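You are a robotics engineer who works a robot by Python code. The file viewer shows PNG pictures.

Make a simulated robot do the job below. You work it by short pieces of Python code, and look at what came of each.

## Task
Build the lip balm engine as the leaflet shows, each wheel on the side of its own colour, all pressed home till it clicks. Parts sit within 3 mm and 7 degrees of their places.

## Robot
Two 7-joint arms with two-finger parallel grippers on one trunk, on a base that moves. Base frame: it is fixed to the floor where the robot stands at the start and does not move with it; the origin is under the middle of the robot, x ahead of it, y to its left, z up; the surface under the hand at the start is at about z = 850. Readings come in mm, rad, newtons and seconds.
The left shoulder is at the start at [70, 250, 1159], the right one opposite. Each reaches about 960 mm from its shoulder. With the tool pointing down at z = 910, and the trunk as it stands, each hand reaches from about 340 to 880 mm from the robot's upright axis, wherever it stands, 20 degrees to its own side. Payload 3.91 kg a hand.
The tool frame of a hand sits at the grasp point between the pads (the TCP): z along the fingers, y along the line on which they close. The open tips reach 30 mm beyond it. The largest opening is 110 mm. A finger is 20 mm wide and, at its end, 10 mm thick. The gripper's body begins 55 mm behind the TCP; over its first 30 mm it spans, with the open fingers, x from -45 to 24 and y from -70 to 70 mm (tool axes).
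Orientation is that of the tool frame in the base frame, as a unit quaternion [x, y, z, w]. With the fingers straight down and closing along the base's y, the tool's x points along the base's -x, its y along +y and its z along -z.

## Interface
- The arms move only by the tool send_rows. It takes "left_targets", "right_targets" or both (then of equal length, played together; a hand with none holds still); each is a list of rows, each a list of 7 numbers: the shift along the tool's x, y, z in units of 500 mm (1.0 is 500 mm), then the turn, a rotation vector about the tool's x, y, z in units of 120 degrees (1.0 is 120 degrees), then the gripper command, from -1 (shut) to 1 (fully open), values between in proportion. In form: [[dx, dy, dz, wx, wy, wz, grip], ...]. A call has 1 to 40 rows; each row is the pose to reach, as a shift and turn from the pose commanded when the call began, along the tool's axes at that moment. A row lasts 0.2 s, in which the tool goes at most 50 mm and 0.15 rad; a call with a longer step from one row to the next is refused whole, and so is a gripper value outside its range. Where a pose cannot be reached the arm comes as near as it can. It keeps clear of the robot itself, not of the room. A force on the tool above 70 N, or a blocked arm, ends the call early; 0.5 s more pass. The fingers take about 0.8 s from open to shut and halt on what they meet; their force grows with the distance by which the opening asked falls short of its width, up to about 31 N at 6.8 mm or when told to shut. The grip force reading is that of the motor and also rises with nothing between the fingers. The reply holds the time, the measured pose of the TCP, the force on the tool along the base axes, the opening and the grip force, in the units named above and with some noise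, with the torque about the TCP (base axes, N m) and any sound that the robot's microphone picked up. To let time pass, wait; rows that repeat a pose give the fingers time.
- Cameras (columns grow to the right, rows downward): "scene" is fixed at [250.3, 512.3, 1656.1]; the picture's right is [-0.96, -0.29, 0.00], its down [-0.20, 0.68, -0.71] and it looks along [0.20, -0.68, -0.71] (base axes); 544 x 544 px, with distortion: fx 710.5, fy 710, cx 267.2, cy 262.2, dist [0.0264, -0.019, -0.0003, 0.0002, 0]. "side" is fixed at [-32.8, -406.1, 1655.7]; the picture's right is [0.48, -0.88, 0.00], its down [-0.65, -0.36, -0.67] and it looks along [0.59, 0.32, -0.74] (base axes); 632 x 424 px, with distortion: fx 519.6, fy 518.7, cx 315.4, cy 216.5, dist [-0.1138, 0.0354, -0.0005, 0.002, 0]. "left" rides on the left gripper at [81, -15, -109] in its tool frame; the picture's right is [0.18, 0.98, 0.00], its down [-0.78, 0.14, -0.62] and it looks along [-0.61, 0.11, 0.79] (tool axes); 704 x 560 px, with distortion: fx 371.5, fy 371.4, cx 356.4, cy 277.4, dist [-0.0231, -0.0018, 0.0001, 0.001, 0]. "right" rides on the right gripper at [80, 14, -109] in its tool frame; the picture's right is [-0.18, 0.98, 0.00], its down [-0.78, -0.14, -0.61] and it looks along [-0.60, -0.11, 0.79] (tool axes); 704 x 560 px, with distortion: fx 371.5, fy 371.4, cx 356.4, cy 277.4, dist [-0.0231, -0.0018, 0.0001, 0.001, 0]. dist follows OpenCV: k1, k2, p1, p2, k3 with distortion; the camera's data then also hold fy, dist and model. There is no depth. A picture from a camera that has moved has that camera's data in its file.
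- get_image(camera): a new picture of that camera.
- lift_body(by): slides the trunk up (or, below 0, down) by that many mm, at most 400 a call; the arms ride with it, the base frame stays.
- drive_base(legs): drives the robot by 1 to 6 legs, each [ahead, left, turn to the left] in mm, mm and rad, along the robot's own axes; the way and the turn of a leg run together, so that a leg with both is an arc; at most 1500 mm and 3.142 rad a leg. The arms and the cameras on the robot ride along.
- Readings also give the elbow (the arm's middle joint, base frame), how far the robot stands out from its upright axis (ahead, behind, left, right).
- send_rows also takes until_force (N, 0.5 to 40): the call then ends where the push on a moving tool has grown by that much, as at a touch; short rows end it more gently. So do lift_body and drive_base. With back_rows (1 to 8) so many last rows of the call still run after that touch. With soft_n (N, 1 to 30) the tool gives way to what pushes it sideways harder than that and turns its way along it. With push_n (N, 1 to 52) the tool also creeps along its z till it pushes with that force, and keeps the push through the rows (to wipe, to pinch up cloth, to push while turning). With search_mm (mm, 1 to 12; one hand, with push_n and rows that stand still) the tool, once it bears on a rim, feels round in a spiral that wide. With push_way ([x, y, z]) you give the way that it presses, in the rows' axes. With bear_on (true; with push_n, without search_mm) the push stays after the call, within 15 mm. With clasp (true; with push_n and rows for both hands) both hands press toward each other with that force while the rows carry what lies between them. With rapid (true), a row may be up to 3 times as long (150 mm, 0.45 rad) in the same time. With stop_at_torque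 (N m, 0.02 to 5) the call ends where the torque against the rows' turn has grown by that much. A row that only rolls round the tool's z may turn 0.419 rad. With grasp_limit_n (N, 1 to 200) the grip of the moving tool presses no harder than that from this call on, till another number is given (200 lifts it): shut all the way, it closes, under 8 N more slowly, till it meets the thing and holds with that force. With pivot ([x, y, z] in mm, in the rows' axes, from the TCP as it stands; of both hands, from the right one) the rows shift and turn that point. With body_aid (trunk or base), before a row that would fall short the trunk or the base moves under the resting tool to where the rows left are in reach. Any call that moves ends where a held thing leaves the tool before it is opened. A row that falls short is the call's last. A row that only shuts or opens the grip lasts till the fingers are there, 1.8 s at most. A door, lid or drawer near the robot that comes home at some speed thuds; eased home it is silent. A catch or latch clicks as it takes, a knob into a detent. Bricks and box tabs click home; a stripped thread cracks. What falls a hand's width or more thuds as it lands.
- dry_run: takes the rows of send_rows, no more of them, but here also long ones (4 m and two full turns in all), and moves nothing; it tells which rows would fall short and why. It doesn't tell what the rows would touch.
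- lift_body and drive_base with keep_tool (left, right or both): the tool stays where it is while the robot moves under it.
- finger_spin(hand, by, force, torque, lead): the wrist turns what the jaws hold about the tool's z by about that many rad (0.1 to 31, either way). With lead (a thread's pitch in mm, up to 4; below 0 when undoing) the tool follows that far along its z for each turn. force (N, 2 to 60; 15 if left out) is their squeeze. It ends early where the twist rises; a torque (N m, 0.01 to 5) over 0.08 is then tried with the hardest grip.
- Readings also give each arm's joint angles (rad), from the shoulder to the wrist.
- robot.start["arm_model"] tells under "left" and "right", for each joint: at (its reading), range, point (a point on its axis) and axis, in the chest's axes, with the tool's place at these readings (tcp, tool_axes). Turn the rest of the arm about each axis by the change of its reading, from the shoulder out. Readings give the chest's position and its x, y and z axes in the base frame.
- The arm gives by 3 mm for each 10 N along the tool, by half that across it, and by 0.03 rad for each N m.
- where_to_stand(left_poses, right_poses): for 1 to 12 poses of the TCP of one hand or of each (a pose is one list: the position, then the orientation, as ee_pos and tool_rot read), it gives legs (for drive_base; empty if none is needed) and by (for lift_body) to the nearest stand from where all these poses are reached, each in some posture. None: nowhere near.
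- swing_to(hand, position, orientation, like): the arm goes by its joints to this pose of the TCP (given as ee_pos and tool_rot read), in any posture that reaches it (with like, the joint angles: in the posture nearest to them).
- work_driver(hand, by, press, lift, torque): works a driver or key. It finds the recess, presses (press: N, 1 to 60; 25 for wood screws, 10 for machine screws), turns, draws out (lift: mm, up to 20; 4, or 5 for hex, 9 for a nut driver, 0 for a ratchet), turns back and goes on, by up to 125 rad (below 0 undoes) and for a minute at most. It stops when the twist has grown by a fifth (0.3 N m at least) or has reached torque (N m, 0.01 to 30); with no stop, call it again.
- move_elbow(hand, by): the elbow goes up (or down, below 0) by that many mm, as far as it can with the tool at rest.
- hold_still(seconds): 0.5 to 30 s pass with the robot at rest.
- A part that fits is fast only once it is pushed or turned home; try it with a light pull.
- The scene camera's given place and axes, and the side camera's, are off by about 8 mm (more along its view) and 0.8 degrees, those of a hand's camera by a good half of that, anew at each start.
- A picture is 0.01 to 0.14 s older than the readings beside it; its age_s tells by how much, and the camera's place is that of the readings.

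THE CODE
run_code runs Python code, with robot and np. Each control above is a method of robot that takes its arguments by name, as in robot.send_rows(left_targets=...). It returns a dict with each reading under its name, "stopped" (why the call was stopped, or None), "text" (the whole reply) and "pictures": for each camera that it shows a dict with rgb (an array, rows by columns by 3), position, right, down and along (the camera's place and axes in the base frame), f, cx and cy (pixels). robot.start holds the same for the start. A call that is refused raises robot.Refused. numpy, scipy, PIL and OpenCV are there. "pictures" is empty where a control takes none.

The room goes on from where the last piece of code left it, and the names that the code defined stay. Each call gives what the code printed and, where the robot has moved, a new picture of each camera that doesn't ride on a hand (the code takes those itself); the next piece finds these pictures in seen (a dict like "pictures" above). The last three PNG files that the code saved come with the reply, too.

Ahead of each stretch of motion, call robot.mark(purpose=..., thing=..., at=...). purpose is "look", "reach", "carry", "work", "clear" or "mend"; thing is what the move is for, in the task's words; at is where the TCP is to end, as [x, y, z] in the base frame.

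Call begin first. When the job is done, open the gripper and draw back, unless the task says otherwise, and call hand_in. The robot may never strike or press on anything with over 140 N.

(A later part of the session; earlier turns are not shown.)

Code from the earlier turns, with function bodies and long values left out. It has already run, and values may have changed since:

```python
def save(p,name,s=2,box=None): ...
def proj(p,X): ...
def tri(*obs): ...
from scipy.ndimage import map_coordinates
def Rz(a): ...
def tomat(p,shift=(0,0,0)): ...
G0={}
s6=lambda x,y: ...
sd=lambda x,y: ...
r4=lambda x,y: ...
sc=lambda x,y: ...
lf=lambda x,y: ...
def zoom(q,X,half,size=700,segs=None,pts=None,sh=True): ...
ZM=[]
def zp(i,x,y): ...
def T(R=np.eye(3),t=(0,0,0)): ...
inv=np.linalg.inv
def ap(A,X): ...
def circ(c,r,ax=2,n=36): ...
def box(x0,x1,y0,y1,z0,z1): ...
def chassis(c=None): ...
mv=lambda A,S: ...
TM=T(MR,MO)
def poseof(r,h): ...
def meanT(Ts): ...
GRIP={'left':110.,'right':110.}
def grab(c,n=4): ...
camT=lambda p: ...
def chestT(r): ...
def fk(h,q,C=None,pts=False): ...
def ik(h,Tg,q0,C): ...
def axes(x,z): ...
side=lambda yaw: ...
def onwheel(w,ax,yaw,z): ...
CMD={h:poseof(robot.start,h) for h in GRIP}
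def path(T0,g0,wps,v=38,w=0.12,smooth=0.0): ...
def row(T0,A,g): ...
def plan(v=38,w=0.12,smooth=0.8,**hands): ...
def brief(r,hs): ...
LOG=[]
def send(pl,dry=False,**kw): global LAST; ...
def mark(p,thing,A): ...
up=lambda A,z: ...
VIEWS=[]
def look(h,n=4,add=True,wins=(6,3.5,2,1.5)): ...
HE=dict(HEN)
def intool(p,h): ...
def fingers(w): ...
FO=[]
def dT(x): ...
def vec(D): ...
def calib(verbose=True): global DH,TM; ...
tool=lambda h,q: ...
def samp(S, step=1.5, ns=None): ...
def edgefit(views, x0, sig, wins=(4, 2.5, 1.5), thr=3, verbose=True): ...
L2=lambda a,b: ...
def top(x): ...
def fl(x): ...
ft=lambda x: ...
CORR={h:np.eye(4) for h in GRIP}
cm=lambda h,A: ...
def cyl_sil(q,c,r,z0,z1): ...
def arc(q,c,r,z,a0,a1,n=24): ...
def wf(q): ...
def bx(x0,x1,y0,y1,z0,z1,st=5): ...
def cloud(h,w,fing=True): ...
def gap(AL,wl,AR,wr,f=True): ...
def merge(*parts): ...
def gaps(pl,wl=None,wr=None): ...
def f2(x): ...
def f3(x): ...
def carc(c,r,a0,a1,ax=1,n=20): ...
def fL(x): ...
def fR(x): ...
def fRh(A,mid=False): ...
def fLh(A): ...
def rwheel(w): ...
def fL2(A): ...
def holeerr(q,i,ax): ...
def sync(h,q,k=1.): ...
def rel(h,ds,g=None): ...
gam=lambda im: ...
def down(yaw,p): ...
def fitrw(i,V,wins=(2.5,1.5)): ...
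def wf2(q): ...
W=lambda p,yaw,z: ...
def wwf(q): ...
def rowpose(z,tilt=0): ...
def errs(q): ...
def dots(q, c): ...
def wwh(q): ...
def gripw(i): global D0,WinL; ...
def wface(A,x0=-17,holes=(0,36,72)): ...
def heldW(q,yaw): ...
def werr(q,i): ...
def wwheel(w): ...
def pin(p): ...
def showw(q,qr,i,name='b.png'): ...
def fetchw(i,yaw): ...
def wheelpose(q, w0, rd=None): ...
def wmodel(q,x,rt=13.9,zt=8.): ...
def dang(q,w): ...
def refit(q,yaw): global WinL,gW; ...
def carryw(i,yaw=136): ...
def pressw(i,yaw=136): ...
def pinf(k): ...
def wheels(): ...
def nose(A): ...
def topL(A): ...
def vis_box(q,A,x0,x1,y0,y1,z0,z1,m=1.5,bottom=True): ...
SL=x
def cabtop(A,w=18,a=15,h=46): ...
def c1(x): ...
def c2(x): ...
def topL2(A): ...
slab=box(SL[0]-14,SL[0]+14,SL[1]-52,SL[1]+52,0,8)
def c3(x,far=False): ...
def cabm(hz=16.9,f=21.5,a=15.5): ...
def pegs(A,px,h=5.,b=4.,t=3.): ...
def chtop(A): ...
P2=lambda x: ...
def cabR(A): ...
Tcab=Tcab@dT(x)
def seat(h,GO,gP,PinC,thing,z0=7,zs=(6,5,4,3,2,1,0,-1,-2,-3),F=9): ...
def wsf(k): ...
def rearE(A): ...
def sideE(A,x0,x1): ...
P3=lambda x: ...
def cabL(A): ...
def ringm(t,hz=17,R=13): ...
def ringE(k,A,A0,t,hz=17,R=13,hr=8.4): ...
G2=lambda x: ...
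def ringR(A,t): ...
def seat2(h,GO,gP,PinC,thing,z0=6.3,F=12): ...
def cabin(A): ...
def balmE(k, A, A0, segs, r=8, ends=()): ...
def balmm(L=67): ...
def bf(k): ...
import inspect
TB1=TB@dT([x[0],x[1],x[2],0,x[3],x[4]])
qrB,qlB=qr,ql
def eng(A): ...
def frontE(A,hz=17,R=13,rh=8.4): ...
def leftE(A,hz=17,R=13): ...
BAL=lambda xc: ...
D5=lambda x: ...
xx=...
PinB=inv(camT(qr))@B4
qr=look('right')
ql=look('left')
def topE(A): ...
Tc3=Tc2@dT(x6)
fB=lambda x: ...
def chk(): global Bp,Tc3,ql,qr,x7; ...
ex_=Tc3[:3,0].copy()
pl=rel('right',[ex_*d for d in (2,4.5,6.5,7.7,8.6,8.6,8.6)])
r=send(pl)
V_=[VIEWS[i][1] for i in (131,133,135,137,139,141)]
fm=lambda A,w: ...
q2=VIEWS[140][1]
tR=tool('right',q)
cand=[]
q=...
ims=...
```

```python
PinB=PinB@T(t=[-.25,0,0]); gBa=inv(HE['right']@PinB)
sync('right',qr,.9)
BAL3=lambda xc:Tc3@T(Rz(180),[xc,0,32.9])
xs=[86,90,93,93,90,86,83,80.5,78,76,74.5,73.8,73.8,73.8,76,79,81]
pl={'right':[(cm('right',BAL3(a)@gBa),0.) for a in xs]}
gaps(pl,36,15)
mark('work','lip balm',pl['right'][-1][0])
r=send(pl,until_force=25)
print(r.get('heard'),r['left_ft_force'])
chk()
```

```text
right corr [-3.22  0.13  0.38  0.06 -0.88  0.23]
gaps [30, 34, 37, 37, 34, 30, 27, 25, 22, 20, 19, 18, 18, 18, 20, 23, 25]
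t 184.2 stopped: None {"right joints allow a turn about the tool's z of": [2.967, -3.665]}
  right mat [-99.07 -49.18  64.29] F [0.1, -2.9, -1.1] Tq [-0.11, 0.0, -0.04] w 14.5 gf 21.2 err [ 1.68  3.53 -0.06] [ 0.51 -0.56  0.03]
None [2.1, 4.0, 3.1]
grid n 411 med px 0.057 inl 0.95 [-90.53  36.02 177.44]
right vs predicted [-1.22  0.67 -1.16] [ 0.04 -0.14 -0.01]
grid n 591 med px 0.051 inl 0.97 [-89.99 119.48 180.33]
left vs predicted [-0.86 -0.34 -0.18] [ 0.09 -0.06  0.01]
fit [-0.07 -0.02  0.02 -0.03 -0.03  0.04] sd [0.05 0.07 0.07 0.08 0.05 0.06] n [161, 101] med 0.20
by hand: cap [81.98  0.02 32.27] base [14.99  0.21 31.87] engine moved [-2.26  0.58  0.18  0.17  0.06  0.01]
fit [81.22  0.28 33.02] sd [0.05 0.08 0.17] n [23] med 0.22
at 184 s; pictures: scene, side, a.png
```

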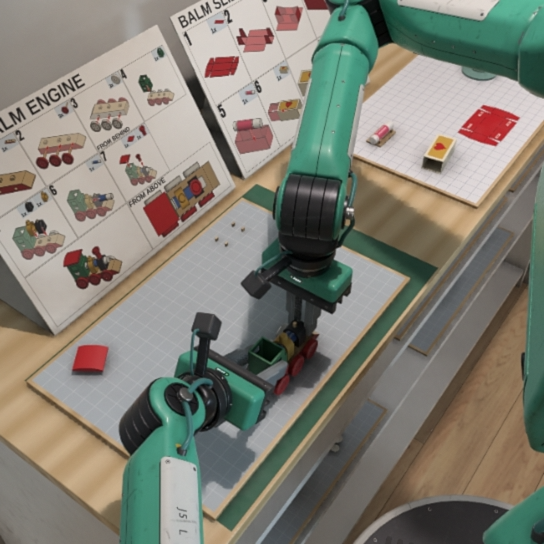

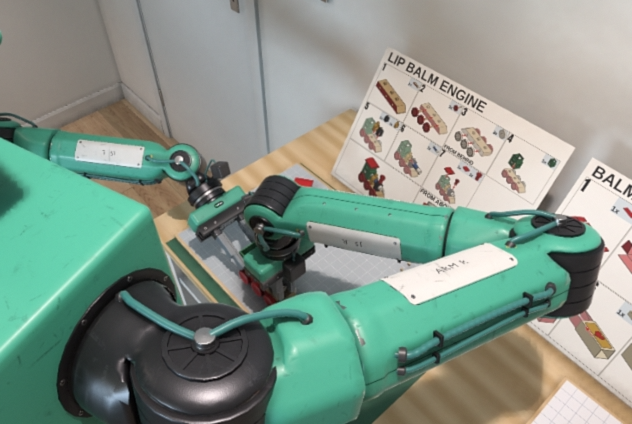

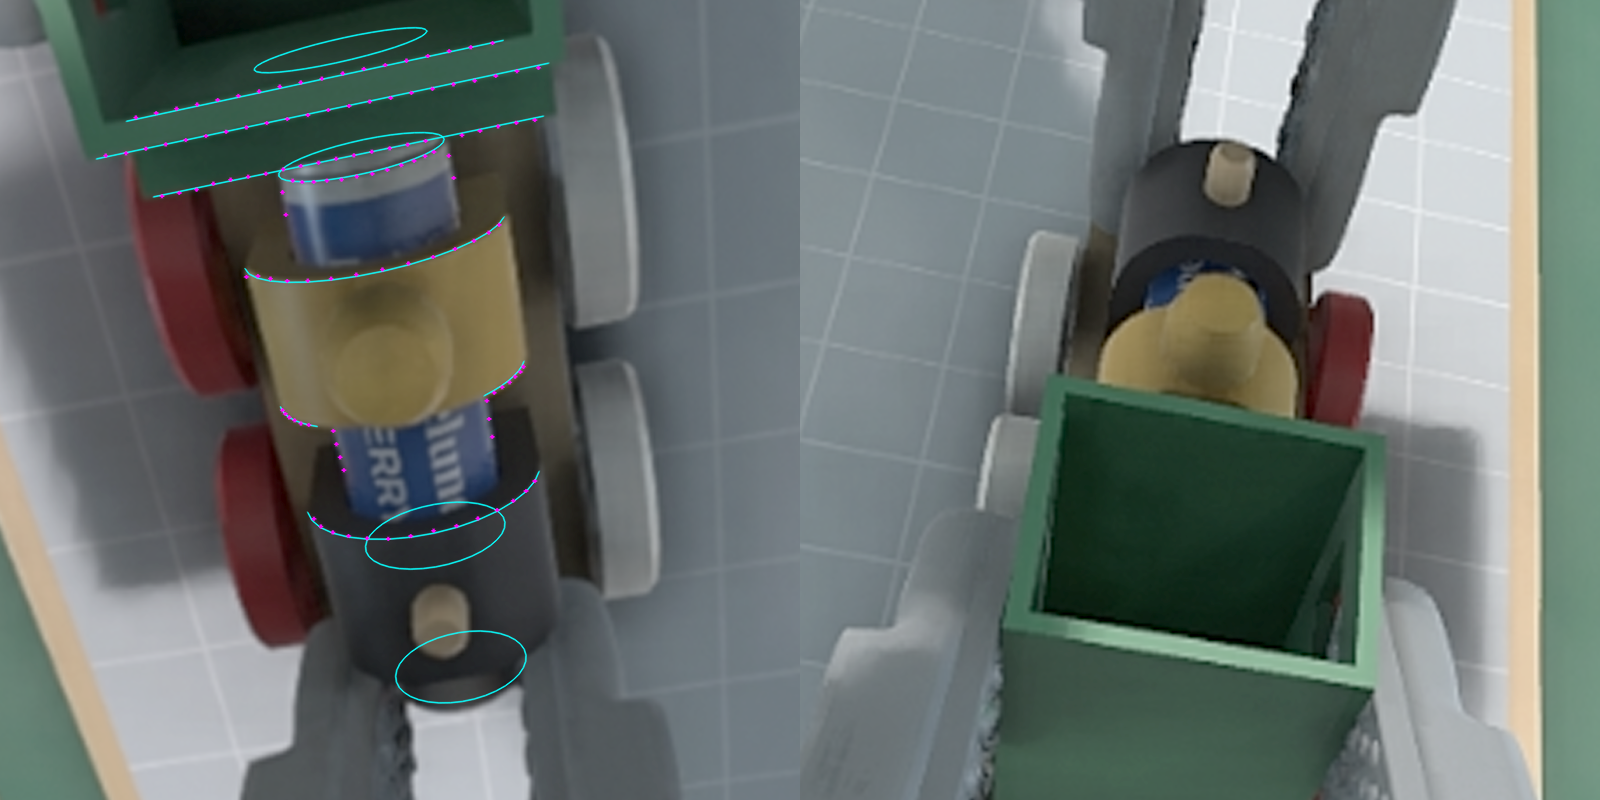

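```python
x7,p7=edgefit([(qr,lambda x:balmE(qr,fB(x),None,[(53,57),(27,33)],8.1,[(57.4,8.1,0)]))],[83,0,33],[3,1,.3],wins=(2,1.5,1.5))
def seenby(X,n0=0):
    c=[]
    for i,(h,q) in enumerate(VIEWS):
        u=proj(q,X)[0]; d=(np.array(X)-q['position'])@q['along']
        if i>=n0 and d>0 and 20<u[0]<684 and 20<u[1]<280: c.append((round(d),i,h,tuple(np.round(u).astype(int).tolist())))
    return sorted(c)
print(seenby([115,151,5])); print(seenby([-69,-152,15])[:30])
ZM.clear()
VR=[G0['left'],G0['right'],look('scene'),look('side')]
save(np.vstack([np.hstack([zoom(q,[115,151,5],40,700) for q in VR[:2]]),np.hstack([zoom(q,[115,151,5],40,700) for q in VR[2:]])]),'a.png',1)
print(G0['left']['position'])
```

```text
fit [83.21  0.21 33.05] sd [0.05 0.06 0.18] n [24] med 0.11
[(65, 113, 'right', (508, 134)), (66, 112, 'right', (520, 121)), (78, 22, 'right', (442, 241)), (79, 20, 'right', (489, 219)), (80, 23, 'right', (525, 202)), (317, 115, 'left', (86, 220)), (318, 122, 'left', (86, 221)), (318, 124, 'left', (86, 221)), (425, 47, 'right', (642, 87)), (425, 51, 'right', (643, 87)), (425, 54, 'right', (643, 87)), (425, 58, 'right', (643, 87)), (425, 60, 'right', (643, 88)), (425, 63, 'right', (643, 87)), (425, 68, 'right', (643, 87)), (425, 72, 'right', (643, 88)), (498, 1, 'right', (619, 197)), (499, 4, 'right', (618, 197))]
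[(116, 20, 'right', (197, 40)), (116, 22, 'right', (196, 41)), (117, 23, 'right', (199, 41)), (117, 127, 'right', (526, 88)), (117, 129, 'right', (526, 88)), (118, 131, 'right', (526, 89)), (123, 25, 'right', (206, 37)), (126, 27, 'right', (203, 55)), (134, 32, 'left', (427, 98)), (134, 33, 'left', (428, 97)), (135, 76, 'right', (134, 158)), (135, 77, 'right', (135, 157)), (135, 117, 'right', (220, 140)), (135, 118, 'right', (220, 141)), (139, 43, 'right', (141, 153)), (139, 44, 'right', (139, 153)), (140, 125, 'right', (492, 77)), (142, 78, 'right', (145, 147)), (143, 62, 'left', (204, 40)), (143, 64, 'left', (203, 39)), (144, 18, 'right', (225, 24)), (144, 106, 'right', (36, 178)), (144, 107, 'right', (35, 179)), (146, 17, 'right', (226, 27)), (148, 61, 'left', (207, 38)), (149, 59, 'left', (200, 42)), (151, 16, 'right', (233, 28)), (152, 14, 'right', (234, 23)), (161, 28, 'right', (239, 42)), (163, 116, 'right', (243, 117))]
[-36.7  253.66 363.81]
at 184 s; pictures: a.png
```

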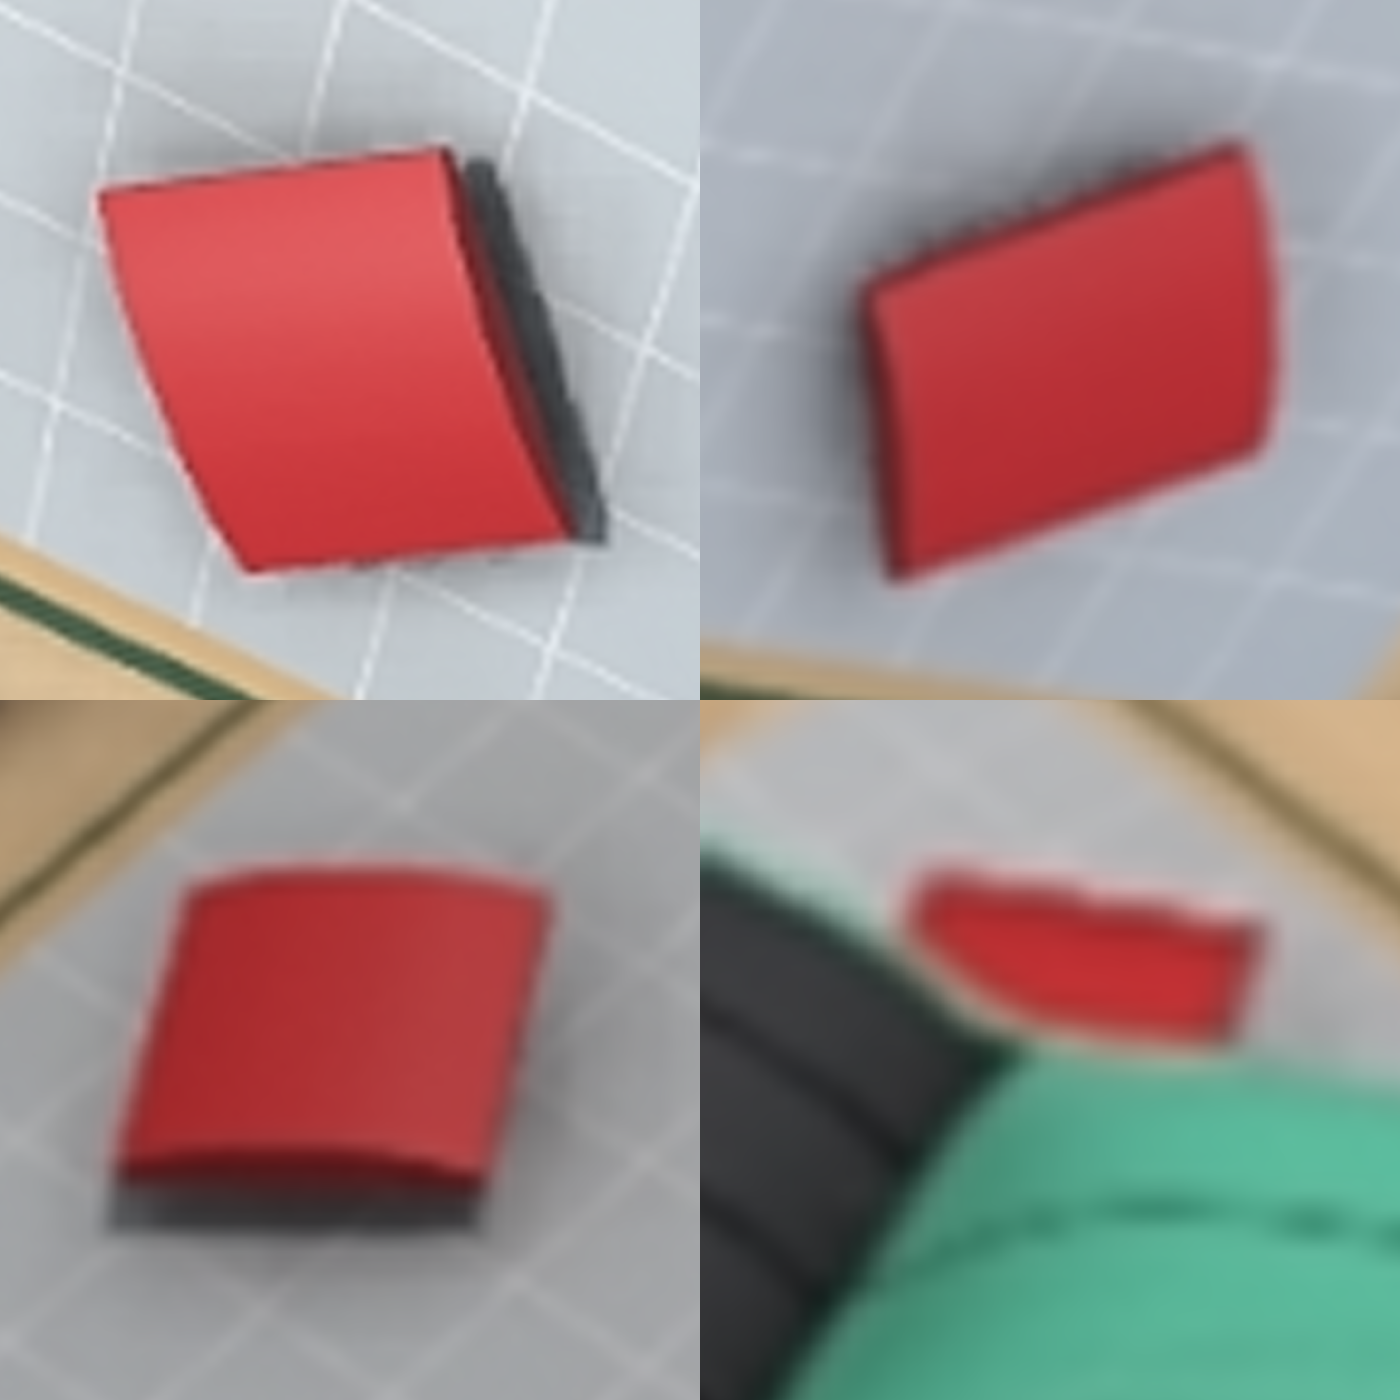

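```python
c1_=tri(zp(0,97,190),zp(1,168,288),zp(2,555,195)); c2_=tri(zp(0,445,146),zp(1,545,138),zp(2,490,480)); c3_=tri(zp(0,572,540),zp(1,565,458),zp(2,110,475)); c4_=tri(zp(0,245,576),zp(1,192,585),zp(2,187,185))
for c in (c1_,c2_,c3_,c4_): print(c)
cc=np.mean([c[0] for c in (c1_,c2_,c3_,c4_)],0); dx_=c2_[0]-c1_[0]+c3_[0]-c4_[0]; yw=np.degrees(np.arctan2(dx_[1],dx_[0])); print(cc,yw)
def roofE(q,A,a=20,b=21,te=2,zc=5,all_=False,skip=()):
    # roof frame: origin in the middle of the underside; x along the straight eaves
    c=ap(inv(A),q['position']); S=[]; ys=np.linspace(-b+1,b-1,15); zz=te+(zc-te)*(1-(ys/b)**2)
    for s in (-1,1):
        if 'x' not in skip:
            S.append(np.c_[np.full(15,s*a),ys,zz])
            if all_ or s*c[0]>a+15: S.append(L2([s*a,-b+1,0],[s*a,b-1,0]))
        if 'y' not in skip:
            if all_ or s*c[1]>b: S.append(L2([-a+1,s*b,0],[a-1,s*b,0]))
            if all_ or s*c[1]<=b or (s*c[1]-b)/np.linalg.norm(c)**2*te*q['f']>2: S.append(L2([-a+1,s*b,te],[a-1,s*b,te]))
    return mv(A,S)
VR=[G0['left'],G0['right'],VR[2],VIEWS[122][1],VIEWS[47][1]]
xr,pr_=edgefit([(q,(lambda x,q=q:roofE(q,T(Rz(x[3]),x[:3]),*x[4:]))) for q in VR],[cc[0],cc[1],4,yw,20,21,2,5],[3,3,3,5,2,2,1,2])
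TR=T(Rz(xr[3]),xr[:3]); RS=xr[4:]
ZM.clear()
save(np.vstack([np.hstack([zoom(VR[i],[115,151,5],40,600,segs=roofE(VR[i],TR,*RS),pts=pr_[i]) for i in (0,2)]),np.hstack([zoom(VR[i],[115,151,5],40,600,segs=roofE(VR[i],TR,*RS),pts=pr_[i]) for i in (3,4)])]),'a.png',1)
ZM.clear()
VCh=[VIEWS[i][1] for i in (131,32,117,76,132,62)]
save(np.vstack([np.hstack([gam(zoom(q,[-69,-152,13],24,500)) for q in VCh[:3]]),np.hstack([gam(zoom(q,[-69,-152,13],24,500)) for q in VCh[3:]])]),'b.png',1)
save(G0['left'],'c.png',8,box=(0,90,110,310))
```

```text
(array([110.15, 122.98,   8.37]), array([0.26, 0.08, 0.31]))
(array([ 87.06, 155.79,   7.66]), array([0.26, 0.37, 0.16]))
(array([121.7 , 180.57,   8.98]), array([0.2 , 0.28, 0.39]))
(array([145.05, 146.98,   8.64]), array([0.28, 0.2 , 0.09]))
[115.99 151.58   8.41] 124.96931274610046
Traceback (most recent call last):
  File "code108", line 16, in <module>
    xr,pr_=edgefit([(q,(lambda x,q=q:roofE(q,T(Rz(x[3]),x[:3]),*x[4:]))) for q in VR],[cc[0],cc[1],4,yw,20,21,2,5],[3,3,3,5,2,2,1,2])
           ~~~~~~~^^^^^^^^^^^^^^^^^^^^^^^^^^^^^^^^^^^^^^^^^^^^^^^^^^^^^^^^^^^^^^^^^^^^^^^^^^^^^^^^^^^^^^^^^^^^^^^^^^^^^^^^^^^^^^^^^^^
  File "code15", line 31, in edgefit
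    so=least_squares(res,x,loss='cauchy',f_scale=max(.3,w/5)); x=so.x
  File "code15", line 30, in res
    def res(x): return np.concatenate([((proj(q,samp(f(x),ns=N)[0][ok])-o)*n).sum(1)*wt if ok.any() else np.zeros(0) for (q,f),(N,ok,o,n,wt) in zip(views,E)]+[np.tile((x-x0)/np.array(sig)*.2,9)])
                                                ~~~~^^^^^^^^^^^
  File "code15", line 9, in samp
    n=ns[k] if ns else max(2,int(np.linalg.norm(s[1]-s[0])/step)); u=(np.arange(n)+.5)/n
      ~~^^^
IndexError: list index out of range
at 184 s; pictures: none, as the robot has not moved
```

```python
def roofE(q,A,A0,a=20,b=21,te=2,zc=5,all_=False,skip=()):
    c=ap(inv(A0),q['position']); S=[]; ys=np.linspace(-b+1,b-1,15); zz=te+(zc-te)*(1-(ys/b)**2)
    for s in (-1,1):
        if 'x' not in skip:
            S.append(np.c_[np.full(15,s*a),ys,zz])
            if all_ or s*c[0]>35: S.append(L2([s*a,-b+1,0],[s*a,b-1,0]))
        if 'y' not in skip:
            if all_ or s*c[1]>21: S.append(L2([-a+1,s*b,0],[a-1,s*b,0]))
            if all_ or s*c[1]<=21 or (s*c[1]-21)/np.linalg.norm(c)**2*1.5*q['f']>2: S.append(L2([-a+1,s*b,te],[a-1,s*b,te]))
    return mv(A,S)
A0=T(Rz(yw),[cc[0],cc[1],7])
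xr,pr_=edgefit([(q,(lambda x,q=q:roofE(q,T(Rz(x[3]),x[:3]),A0,*x[4:]))) for q in VR],[cc[0],cc[1],7,yw,20,21,1.5,4.5],[3,3,3,5,2,2,1,2],wins=(2.5,1.5,1.2))
TR=T(Rz(xr[3]),xr[:3]); RS=xr[4:]
ZM.clear()
save(np.vstack([np.hstack([zoom(VR[i],[115,151,5],40,600,segs=roofE(VR[i],TR,A0,*RS),pts=pr_[i]) for i in (0,2)]),np.hstack([zoom(VR[i],[115,151,5],40,600,segs=roofE(VR[i],TR,A0,*RS),pts=pr_[i]) for i in (3,4)])]),'a.png',1)
ZM.clear()
VCh=[VIEWS[i][1] for i in (131,32,117,76,132,62)]
save(np.vstack([np.hstack([gam(zoom(q,[-69,-152,13],24,500)) for q in VCh[:3]]),np.hstack([gam(zoom(q,[-69,-152,13],24,500)) for q in VCh[3:]])]),'b.png',1)
save(np.asarray(G0['left']['rgb'])[90:310,0:110][::-1,::-1],'c.png',6)
```

```text
fit [116.19 151.52   5.97 124.84  20.03  21.03   2.97   7.39] sd [0.04 0.04 0.08 0.13 0.04 0.04 0.13 0.12] n [95, 89, 92, 88, 94] med 0.10
at 184 s; pictures: a.png, b.png, c.png
```

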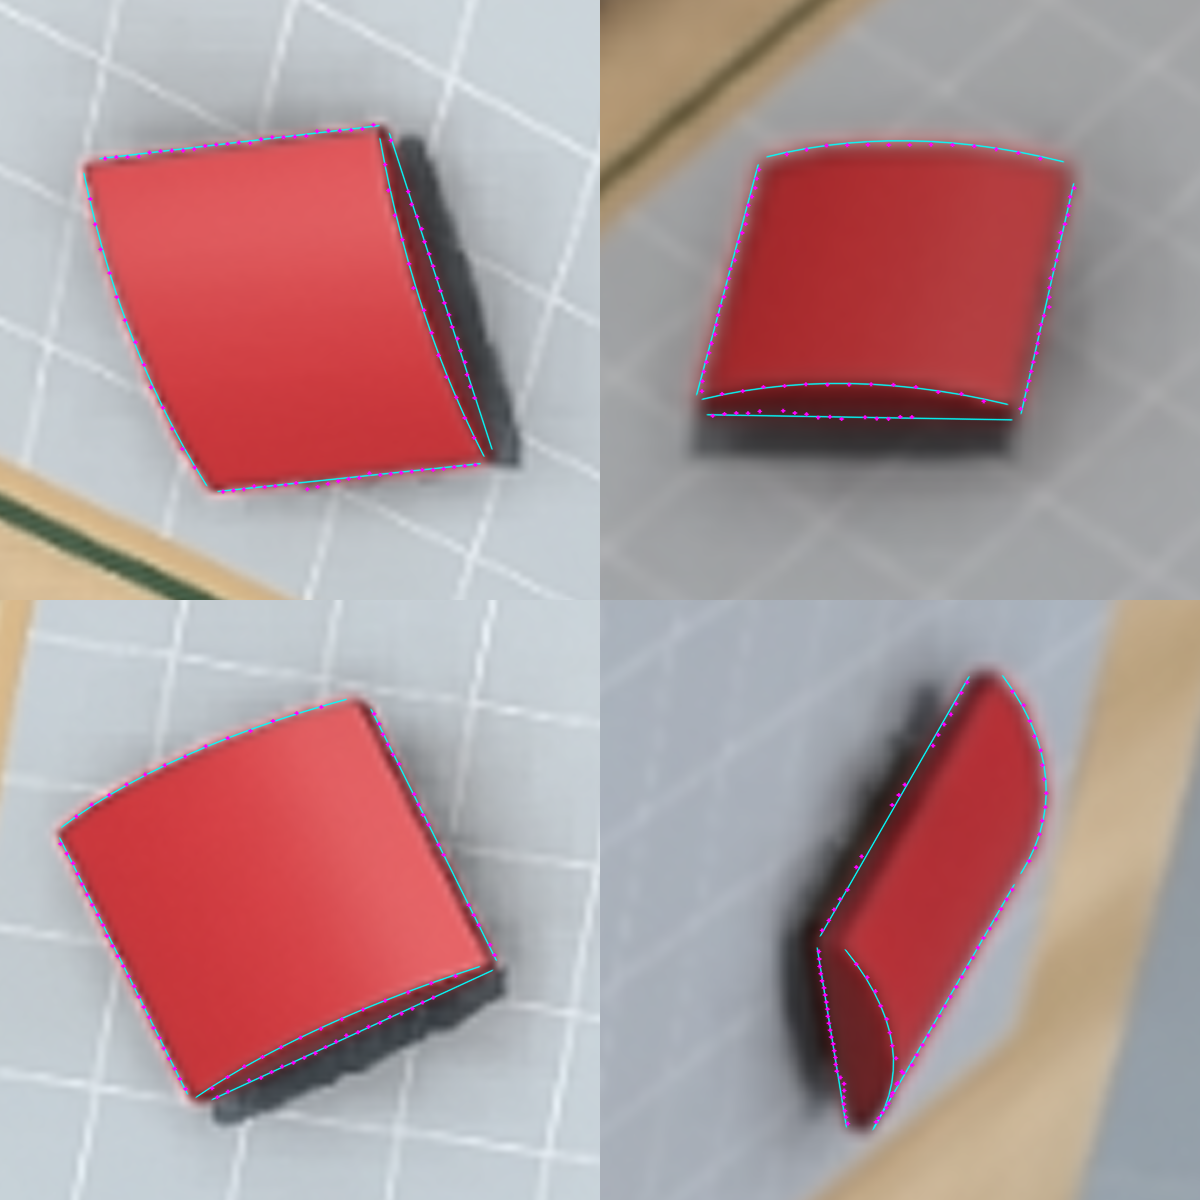

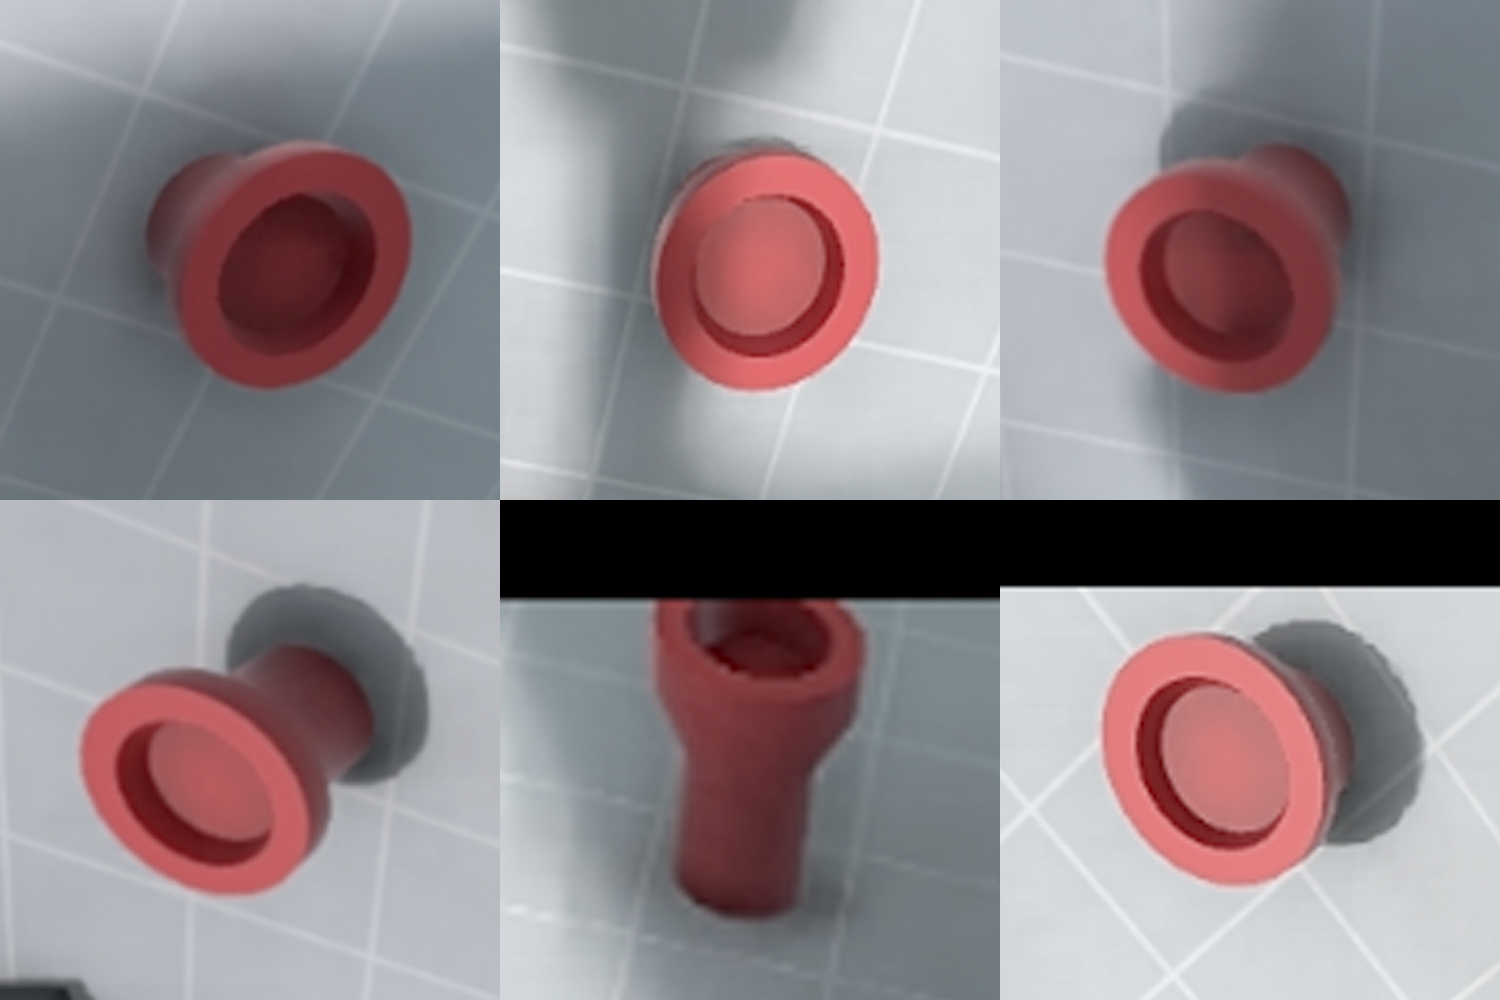

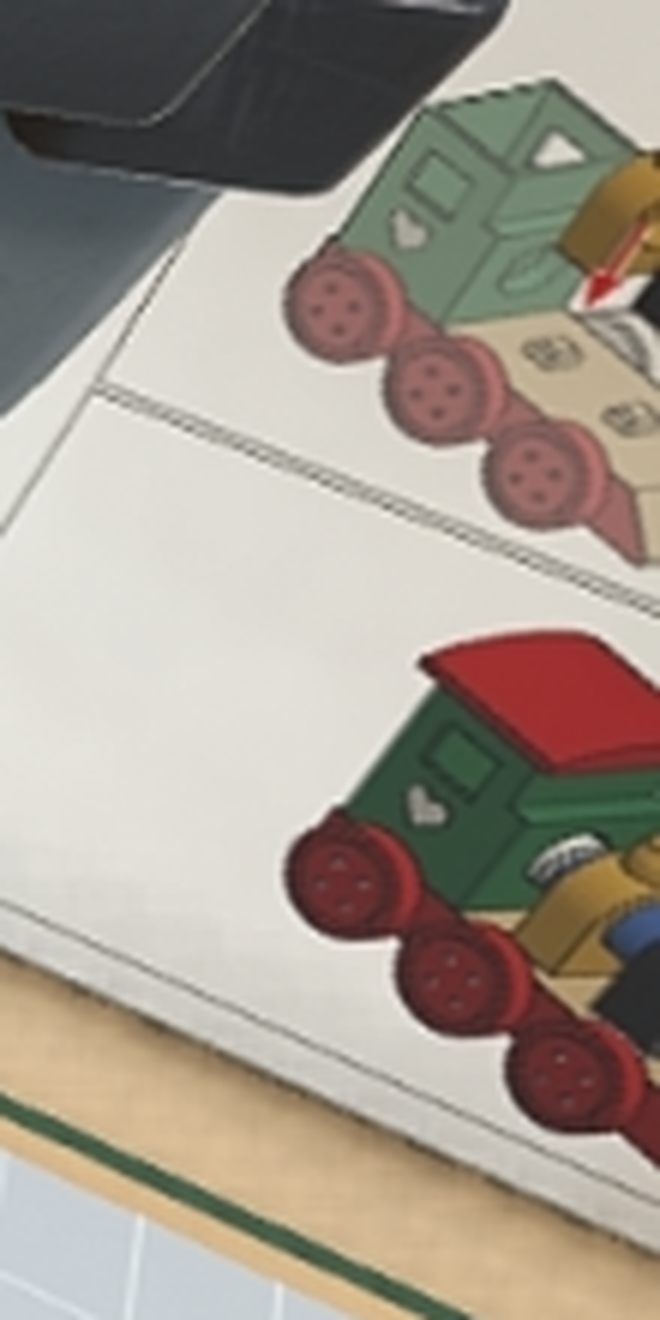

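```python
def chimE(q,A,H=28,R=10,ri=6.8,rs=6.3,stem=True,a=(0,360)):
    k=dict(position=ap(inv(A),q['position'])); S=[circ([0,0,H],ri),arc(k,[0,0],R,H,100,260)]
    if stem: S+=[arc(k,[0,0],rs,0,-70,70)]
    return mv(A,S)
st=[True,False,True,True,True,False]
xc_,pc_=edgefit([(q,(lambda x,q=q,s=s:chimE(q,T(t=[x[0],x[1],0]),*x[2:],stem=s))) for q,s in zip(VCh,st)],[-69.1,-152.3,28,10,6.5,6.3],[3,3,4,1,1,1],wins=(5,3,2,1.5))
ZM.clear()
ims=[gam(zoom(q,[-69,-152,13],24,500,segs=chimE(q,T(t=[xc_[0],xc_[1],0]),*xc_[2:]),pts=p)) for q,p in zip(VCh,pc_)]
save(np.vstack([np.hstack(ims[:3]),np.hstack(ims[3:])]),'b.png',1)
print('slab',SL); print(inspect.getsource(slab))
```

```text
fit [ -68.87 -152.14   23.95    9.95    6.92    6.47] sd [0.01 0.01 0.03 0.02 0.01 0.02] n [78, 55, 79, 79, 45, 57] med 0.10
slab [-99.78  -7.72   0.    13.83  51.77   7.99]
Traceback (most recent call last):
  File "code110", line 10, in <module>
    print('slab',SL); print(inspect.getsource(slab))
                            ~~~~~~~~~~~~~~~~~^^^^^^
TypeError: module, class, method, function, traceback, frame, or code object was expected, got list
at 184 s; pictures: b.png
```

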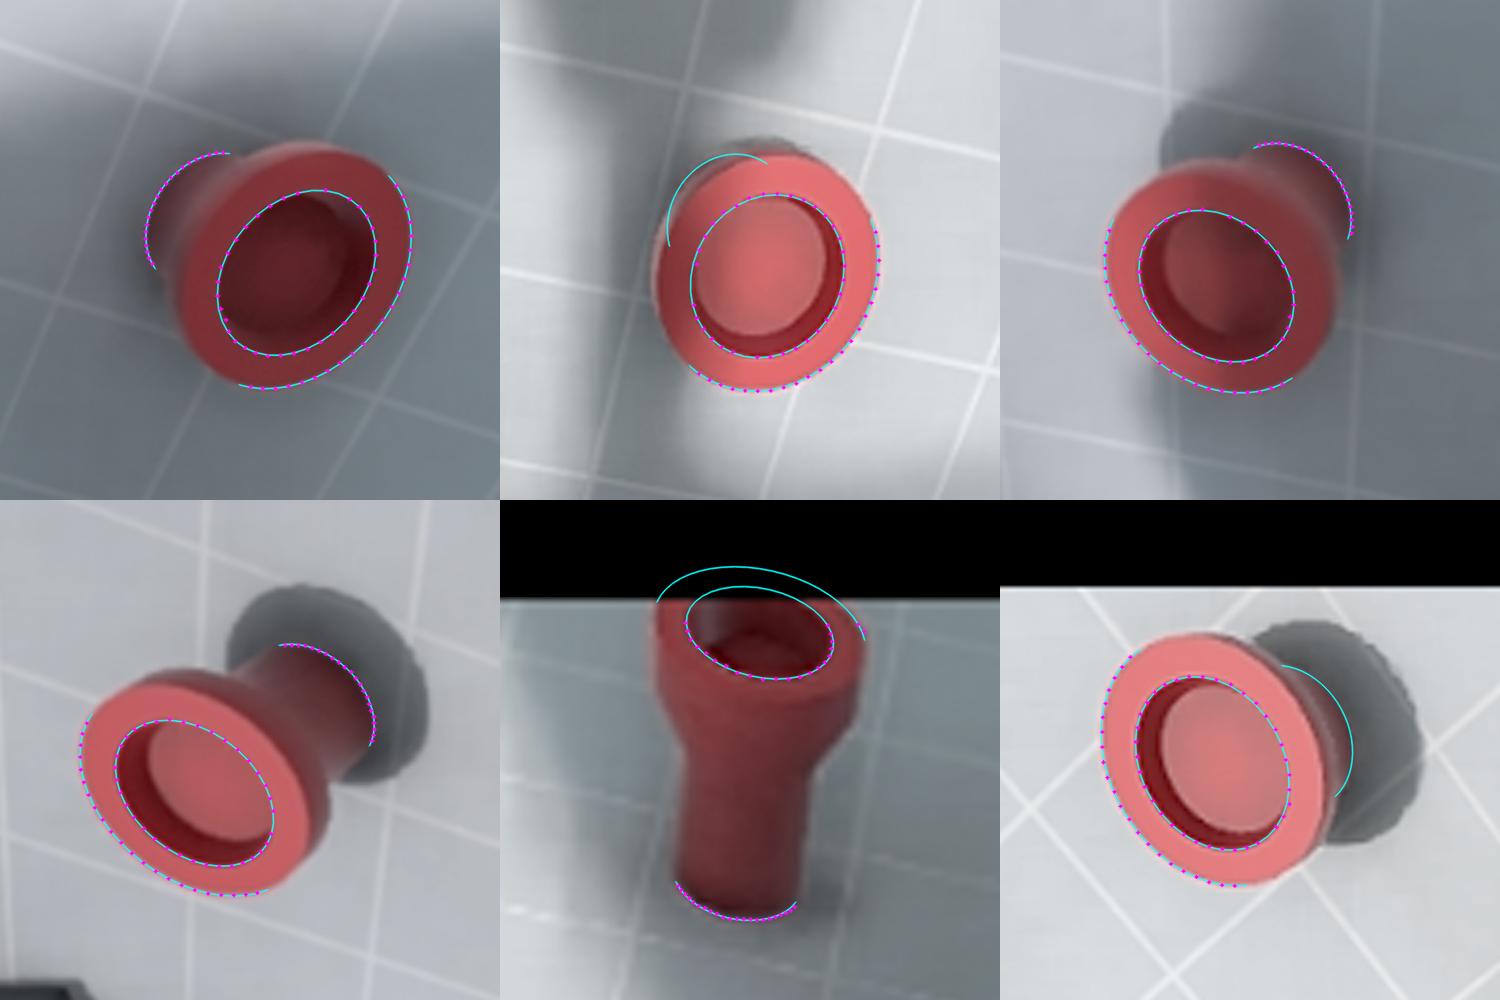

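```python
TCh=T(t=[xc_[0],xc_[1],0])
print('left corr',vec(CORR['left']))
CMD['right']=TM@tool('right',qr)@T(t=[.5,0,0]); CORR['right']=np.eye(4)
sync('left',ql,.6)
GCh=down(90,[xc_[0],xc_[1],43.5]); GRf=down(xr[3]+180,[xr[0],xr[1],33.0])
nowR=inv(TM)@CMD['right']; nowL=inv(TM)@CMD['left']@inv(CORR['left'])
g0=dict(GRIP); GRIP['right']=32; GRIP['left']=56
pR=plan(v=26,right=[(cm('right',T(t=[0,-18,3])@nowR),None),(cm('right',up(GCh,24)),None)])
kR=CMD['right'].copy(); CMD['right']=pR['right'][-1][0]
pR2=plan(v=10,right=[(cm('right',GCh),None)]); CMD['right']=kR
pR={'right':pR['right']+pR2['right']}
pL=plan(v=36,w=.13,left=[(cm('left',T(t=[0,28,42])@nowL),None),(cm('left',up(GRf,40)),None),(cm('left',up(GRf,8)),None)])
pL['left']+=[(cm('left',up(GRf,2.5)),56),(cm('left',GRf),56)]
pl=merge((pR,0),(pL,0))
pl={h:[(CMD[h],GRIP[h])]+L for h,L in pl.items()}; GRIP.update(g0)
for (a,_),(b,_) in zip(pl['left'],pl['right']): print(ap(inv(Tc3)@inv(TM)@a,[[-10,-28,30],[-10,28,30]]).round(0).tolist(),ap(inv(TM)@a,[0,0,30]).round(0),ap(inv(TM)@b,[0,0,30]).round(0))
gaps(pl); send(pl,dry=True)
```

```text
left corr [ 1.04  0.47 -0.03  0.25  0.19 -0.22]
left corr [ 1.07  0.55  1.75  0.17  0.27 -0.06]
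[[2.0, 27.0, 29.0], [2.0, -29.0, 29.0]] [-101.   28.   46.] [-99. -49.  34.]
[[-7.0, 28.0, 43.0], [-7.0, -28.0, 43.0]] [-101.   38.   61.] [-99. -60.  36.]
[[-24.0, 34.0, 64.0], [-23.0, -22.0, 64.0]] [-95.  54.  81.] [-94. -81.  37.]
[[-37.0, 52.0, 64.0], [-34.0, -4.0, 66.0]] [-76.  66.  82.] [ -87. -101.   37.]
[[-48.0, 75.0, 58.0], [-41.0, 19.0, 61.0]] [-53.  75.  76.] [ -80. -122.   37.]
[[-60.0, 97.0, 52.0], [-49.0, 42.0, 57.0]] [-30.  84.  70.] [ -72. -142.   37.]
[[-71.0, 119.0, 48.0], [-58.0, 65.0, 52.0]] [-7. 94. 65.] [ -69. -152.   37.]
[[-83.0, 141.0, 43.0], [-66.0, 88.0, 48.0]] [ 16. 104.  60.] [ -69. -152.   33.]
[[-95.0, 162.0, 40.0], [-74.0, 110.0, 44.0]] [ 38. 114.  55.] [ -69. -152.   25.]
[[-106.0, 183.0, 36.0], [-82.0, 132.0, 40.0]] [ 60. 124.  51.] [ -69. -152.   18.]
[[-118.0, 204.0, 34.0], [-91.0, 155.0, 37.0]] [ 82. 134.  47.] [ -69. -152.   14.]
[[-129.0, 224.0, 31.0], [-99.0, 176.0, 32.0]] [103. 144.  42.] [ -69. -152.   14.]
[[-135.0, 236.0, 16.0], [-104.0, 189.0, 16.0]] [116. 150.  26.] [ -69. -152.   14.]
[[-135.0, 236.0, -1.0], [-104.0, 190.0, -1.0]] [117. 150.   9.] [ -69. -152.   14.]
[[-135.0, 236.0, -6.0], [-104.0, 190.0, -6.0]] [117. 150.   4.] [ -69. -152.   14.]
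[[-135.0, 236.0, -9.0], [-104.0, 190.0, -9.0]] [117. 150.   1.] [ -69. -152.   14.]
gaps [23, 43, 69, 84, 105, 118, 123, 126, 138, 145, 152, 163, 172, 173, 173, 173]
every row is in reach
at 184 s; pictures: scene, side
```

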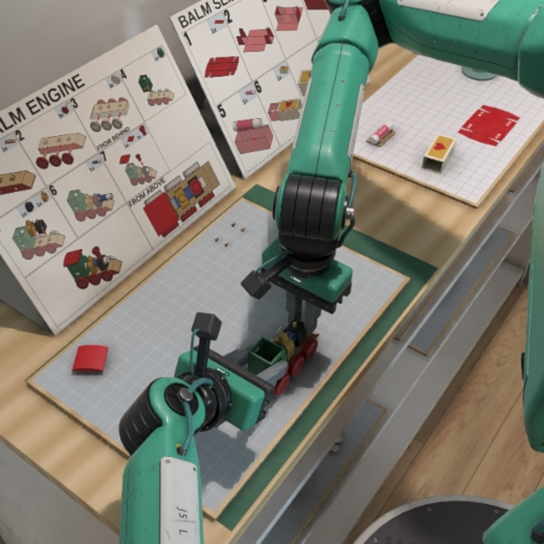

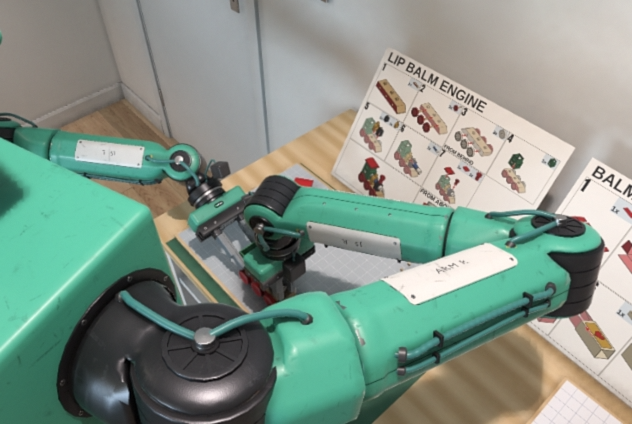

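```python
CMD['left']=CMD['left']@inv(dT(.7*np.array([1.04,.47,-.03,.25,.19,-.22]))); CORR['left']=np.eye(4)
nowL=inv(TM)@CMD['left']
g0=dict(GRIP); GRIP['right']=32; GRIP['left']=56
pL=plan(v=36,w=.13,left=[(cm('left',T(t=[0,30,44])@nowL),None),(cm('left',up(GRf,40)),None),(cm('left',up(GRf,8)),None)])
pL['left']+=[(cm('left',up(GRf,2.5)),56),(cm('left',GRf),56)]
pl=merge((pR,0),(pL,0))
mark('clear','lip balm',CMD['right'])
r=send({h:[(CMD[h],GRIP[h])] for h in ('left','right')})
mark('reach','chimney and roof',pl['right'][-1][0])
r=send(pl)
qr=look('right'); ql=look('left')
print('R',vec(inv(GCh)@tool('right',qr)),'L',vec(inv(GRf)@tool('left',ql)))
save(qr,'a.png',1.5); save(ql,'b.png',1.5)
```

```text
t 184.8 stopped: None {'left_mean force': [0.27, 1.65, 1.35], 'right_mean force': [-0.68, -1.6, -0.06], "left joints allow a turn about the tool's z of": [1.92, -5.585], "right joints allow a turn about the tool's z of": [2.967, -3.665]}
  left mat [-102.08   56.94   61.29] F [0.0, 0.2, 0.5] Tq [0.01, 0.03, 0.0] w 55.5 gf 0.1 err [-0.55  1.96  1.78] [ 0.26  0.28 -0.04]
  right mat [-99.17 -48.9   64.69] F [0.3, -1.0, -0.1] Tq [-0.01, 0.01, 0.01] w 31.5 gf 0.0 err [0.26 0.14 0.67] [ 0.57  0.13 -0.16]
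t 188.7 stopped: None {"left joints allow a turn about the tool's z of": [2.618, -3.316], "right joints allow a turn about the tool's z of": [2.967, -3.316]}
  right mat [ -69.61 -152.14   42.29] F [0.3, -0.2, -0.8] Tq [-0.01, 0.0, 0.0] w 31.5 gf 0.0 err [-0.7   0.25 -1.21] [ 0.51  0.08 -0.24]
  left mat [116.27 151.62  31.49] F [-0.3, -0.4, 0.8] Tq [0.03, 0.0, 0.04] w 55.5 gf 0.0 err [ 0.1   0.07 -1.51] [0.19 0.43 0.08]
grid n 409 med px 0.049 inl 0.99 [-55.78 -68.92 156.46]
right vs predicted [-0.26  1.08  0.66] [ 0.01  0.02 -0.04]
grid n 364 med px 0.062 inl 0.92 [170.25  94.76 142.21]
left vs predicted [-1.69 -1.44 -0.87] [-0.    0.01  0.08]
R [-0.68  0.13  1.35  0.14  0.46  0.07] L [ 0.02  0.04  0.72 -0.25 -0.35 -0.02]
at 189 s; pictures: scene, side, a.png, b.png
```

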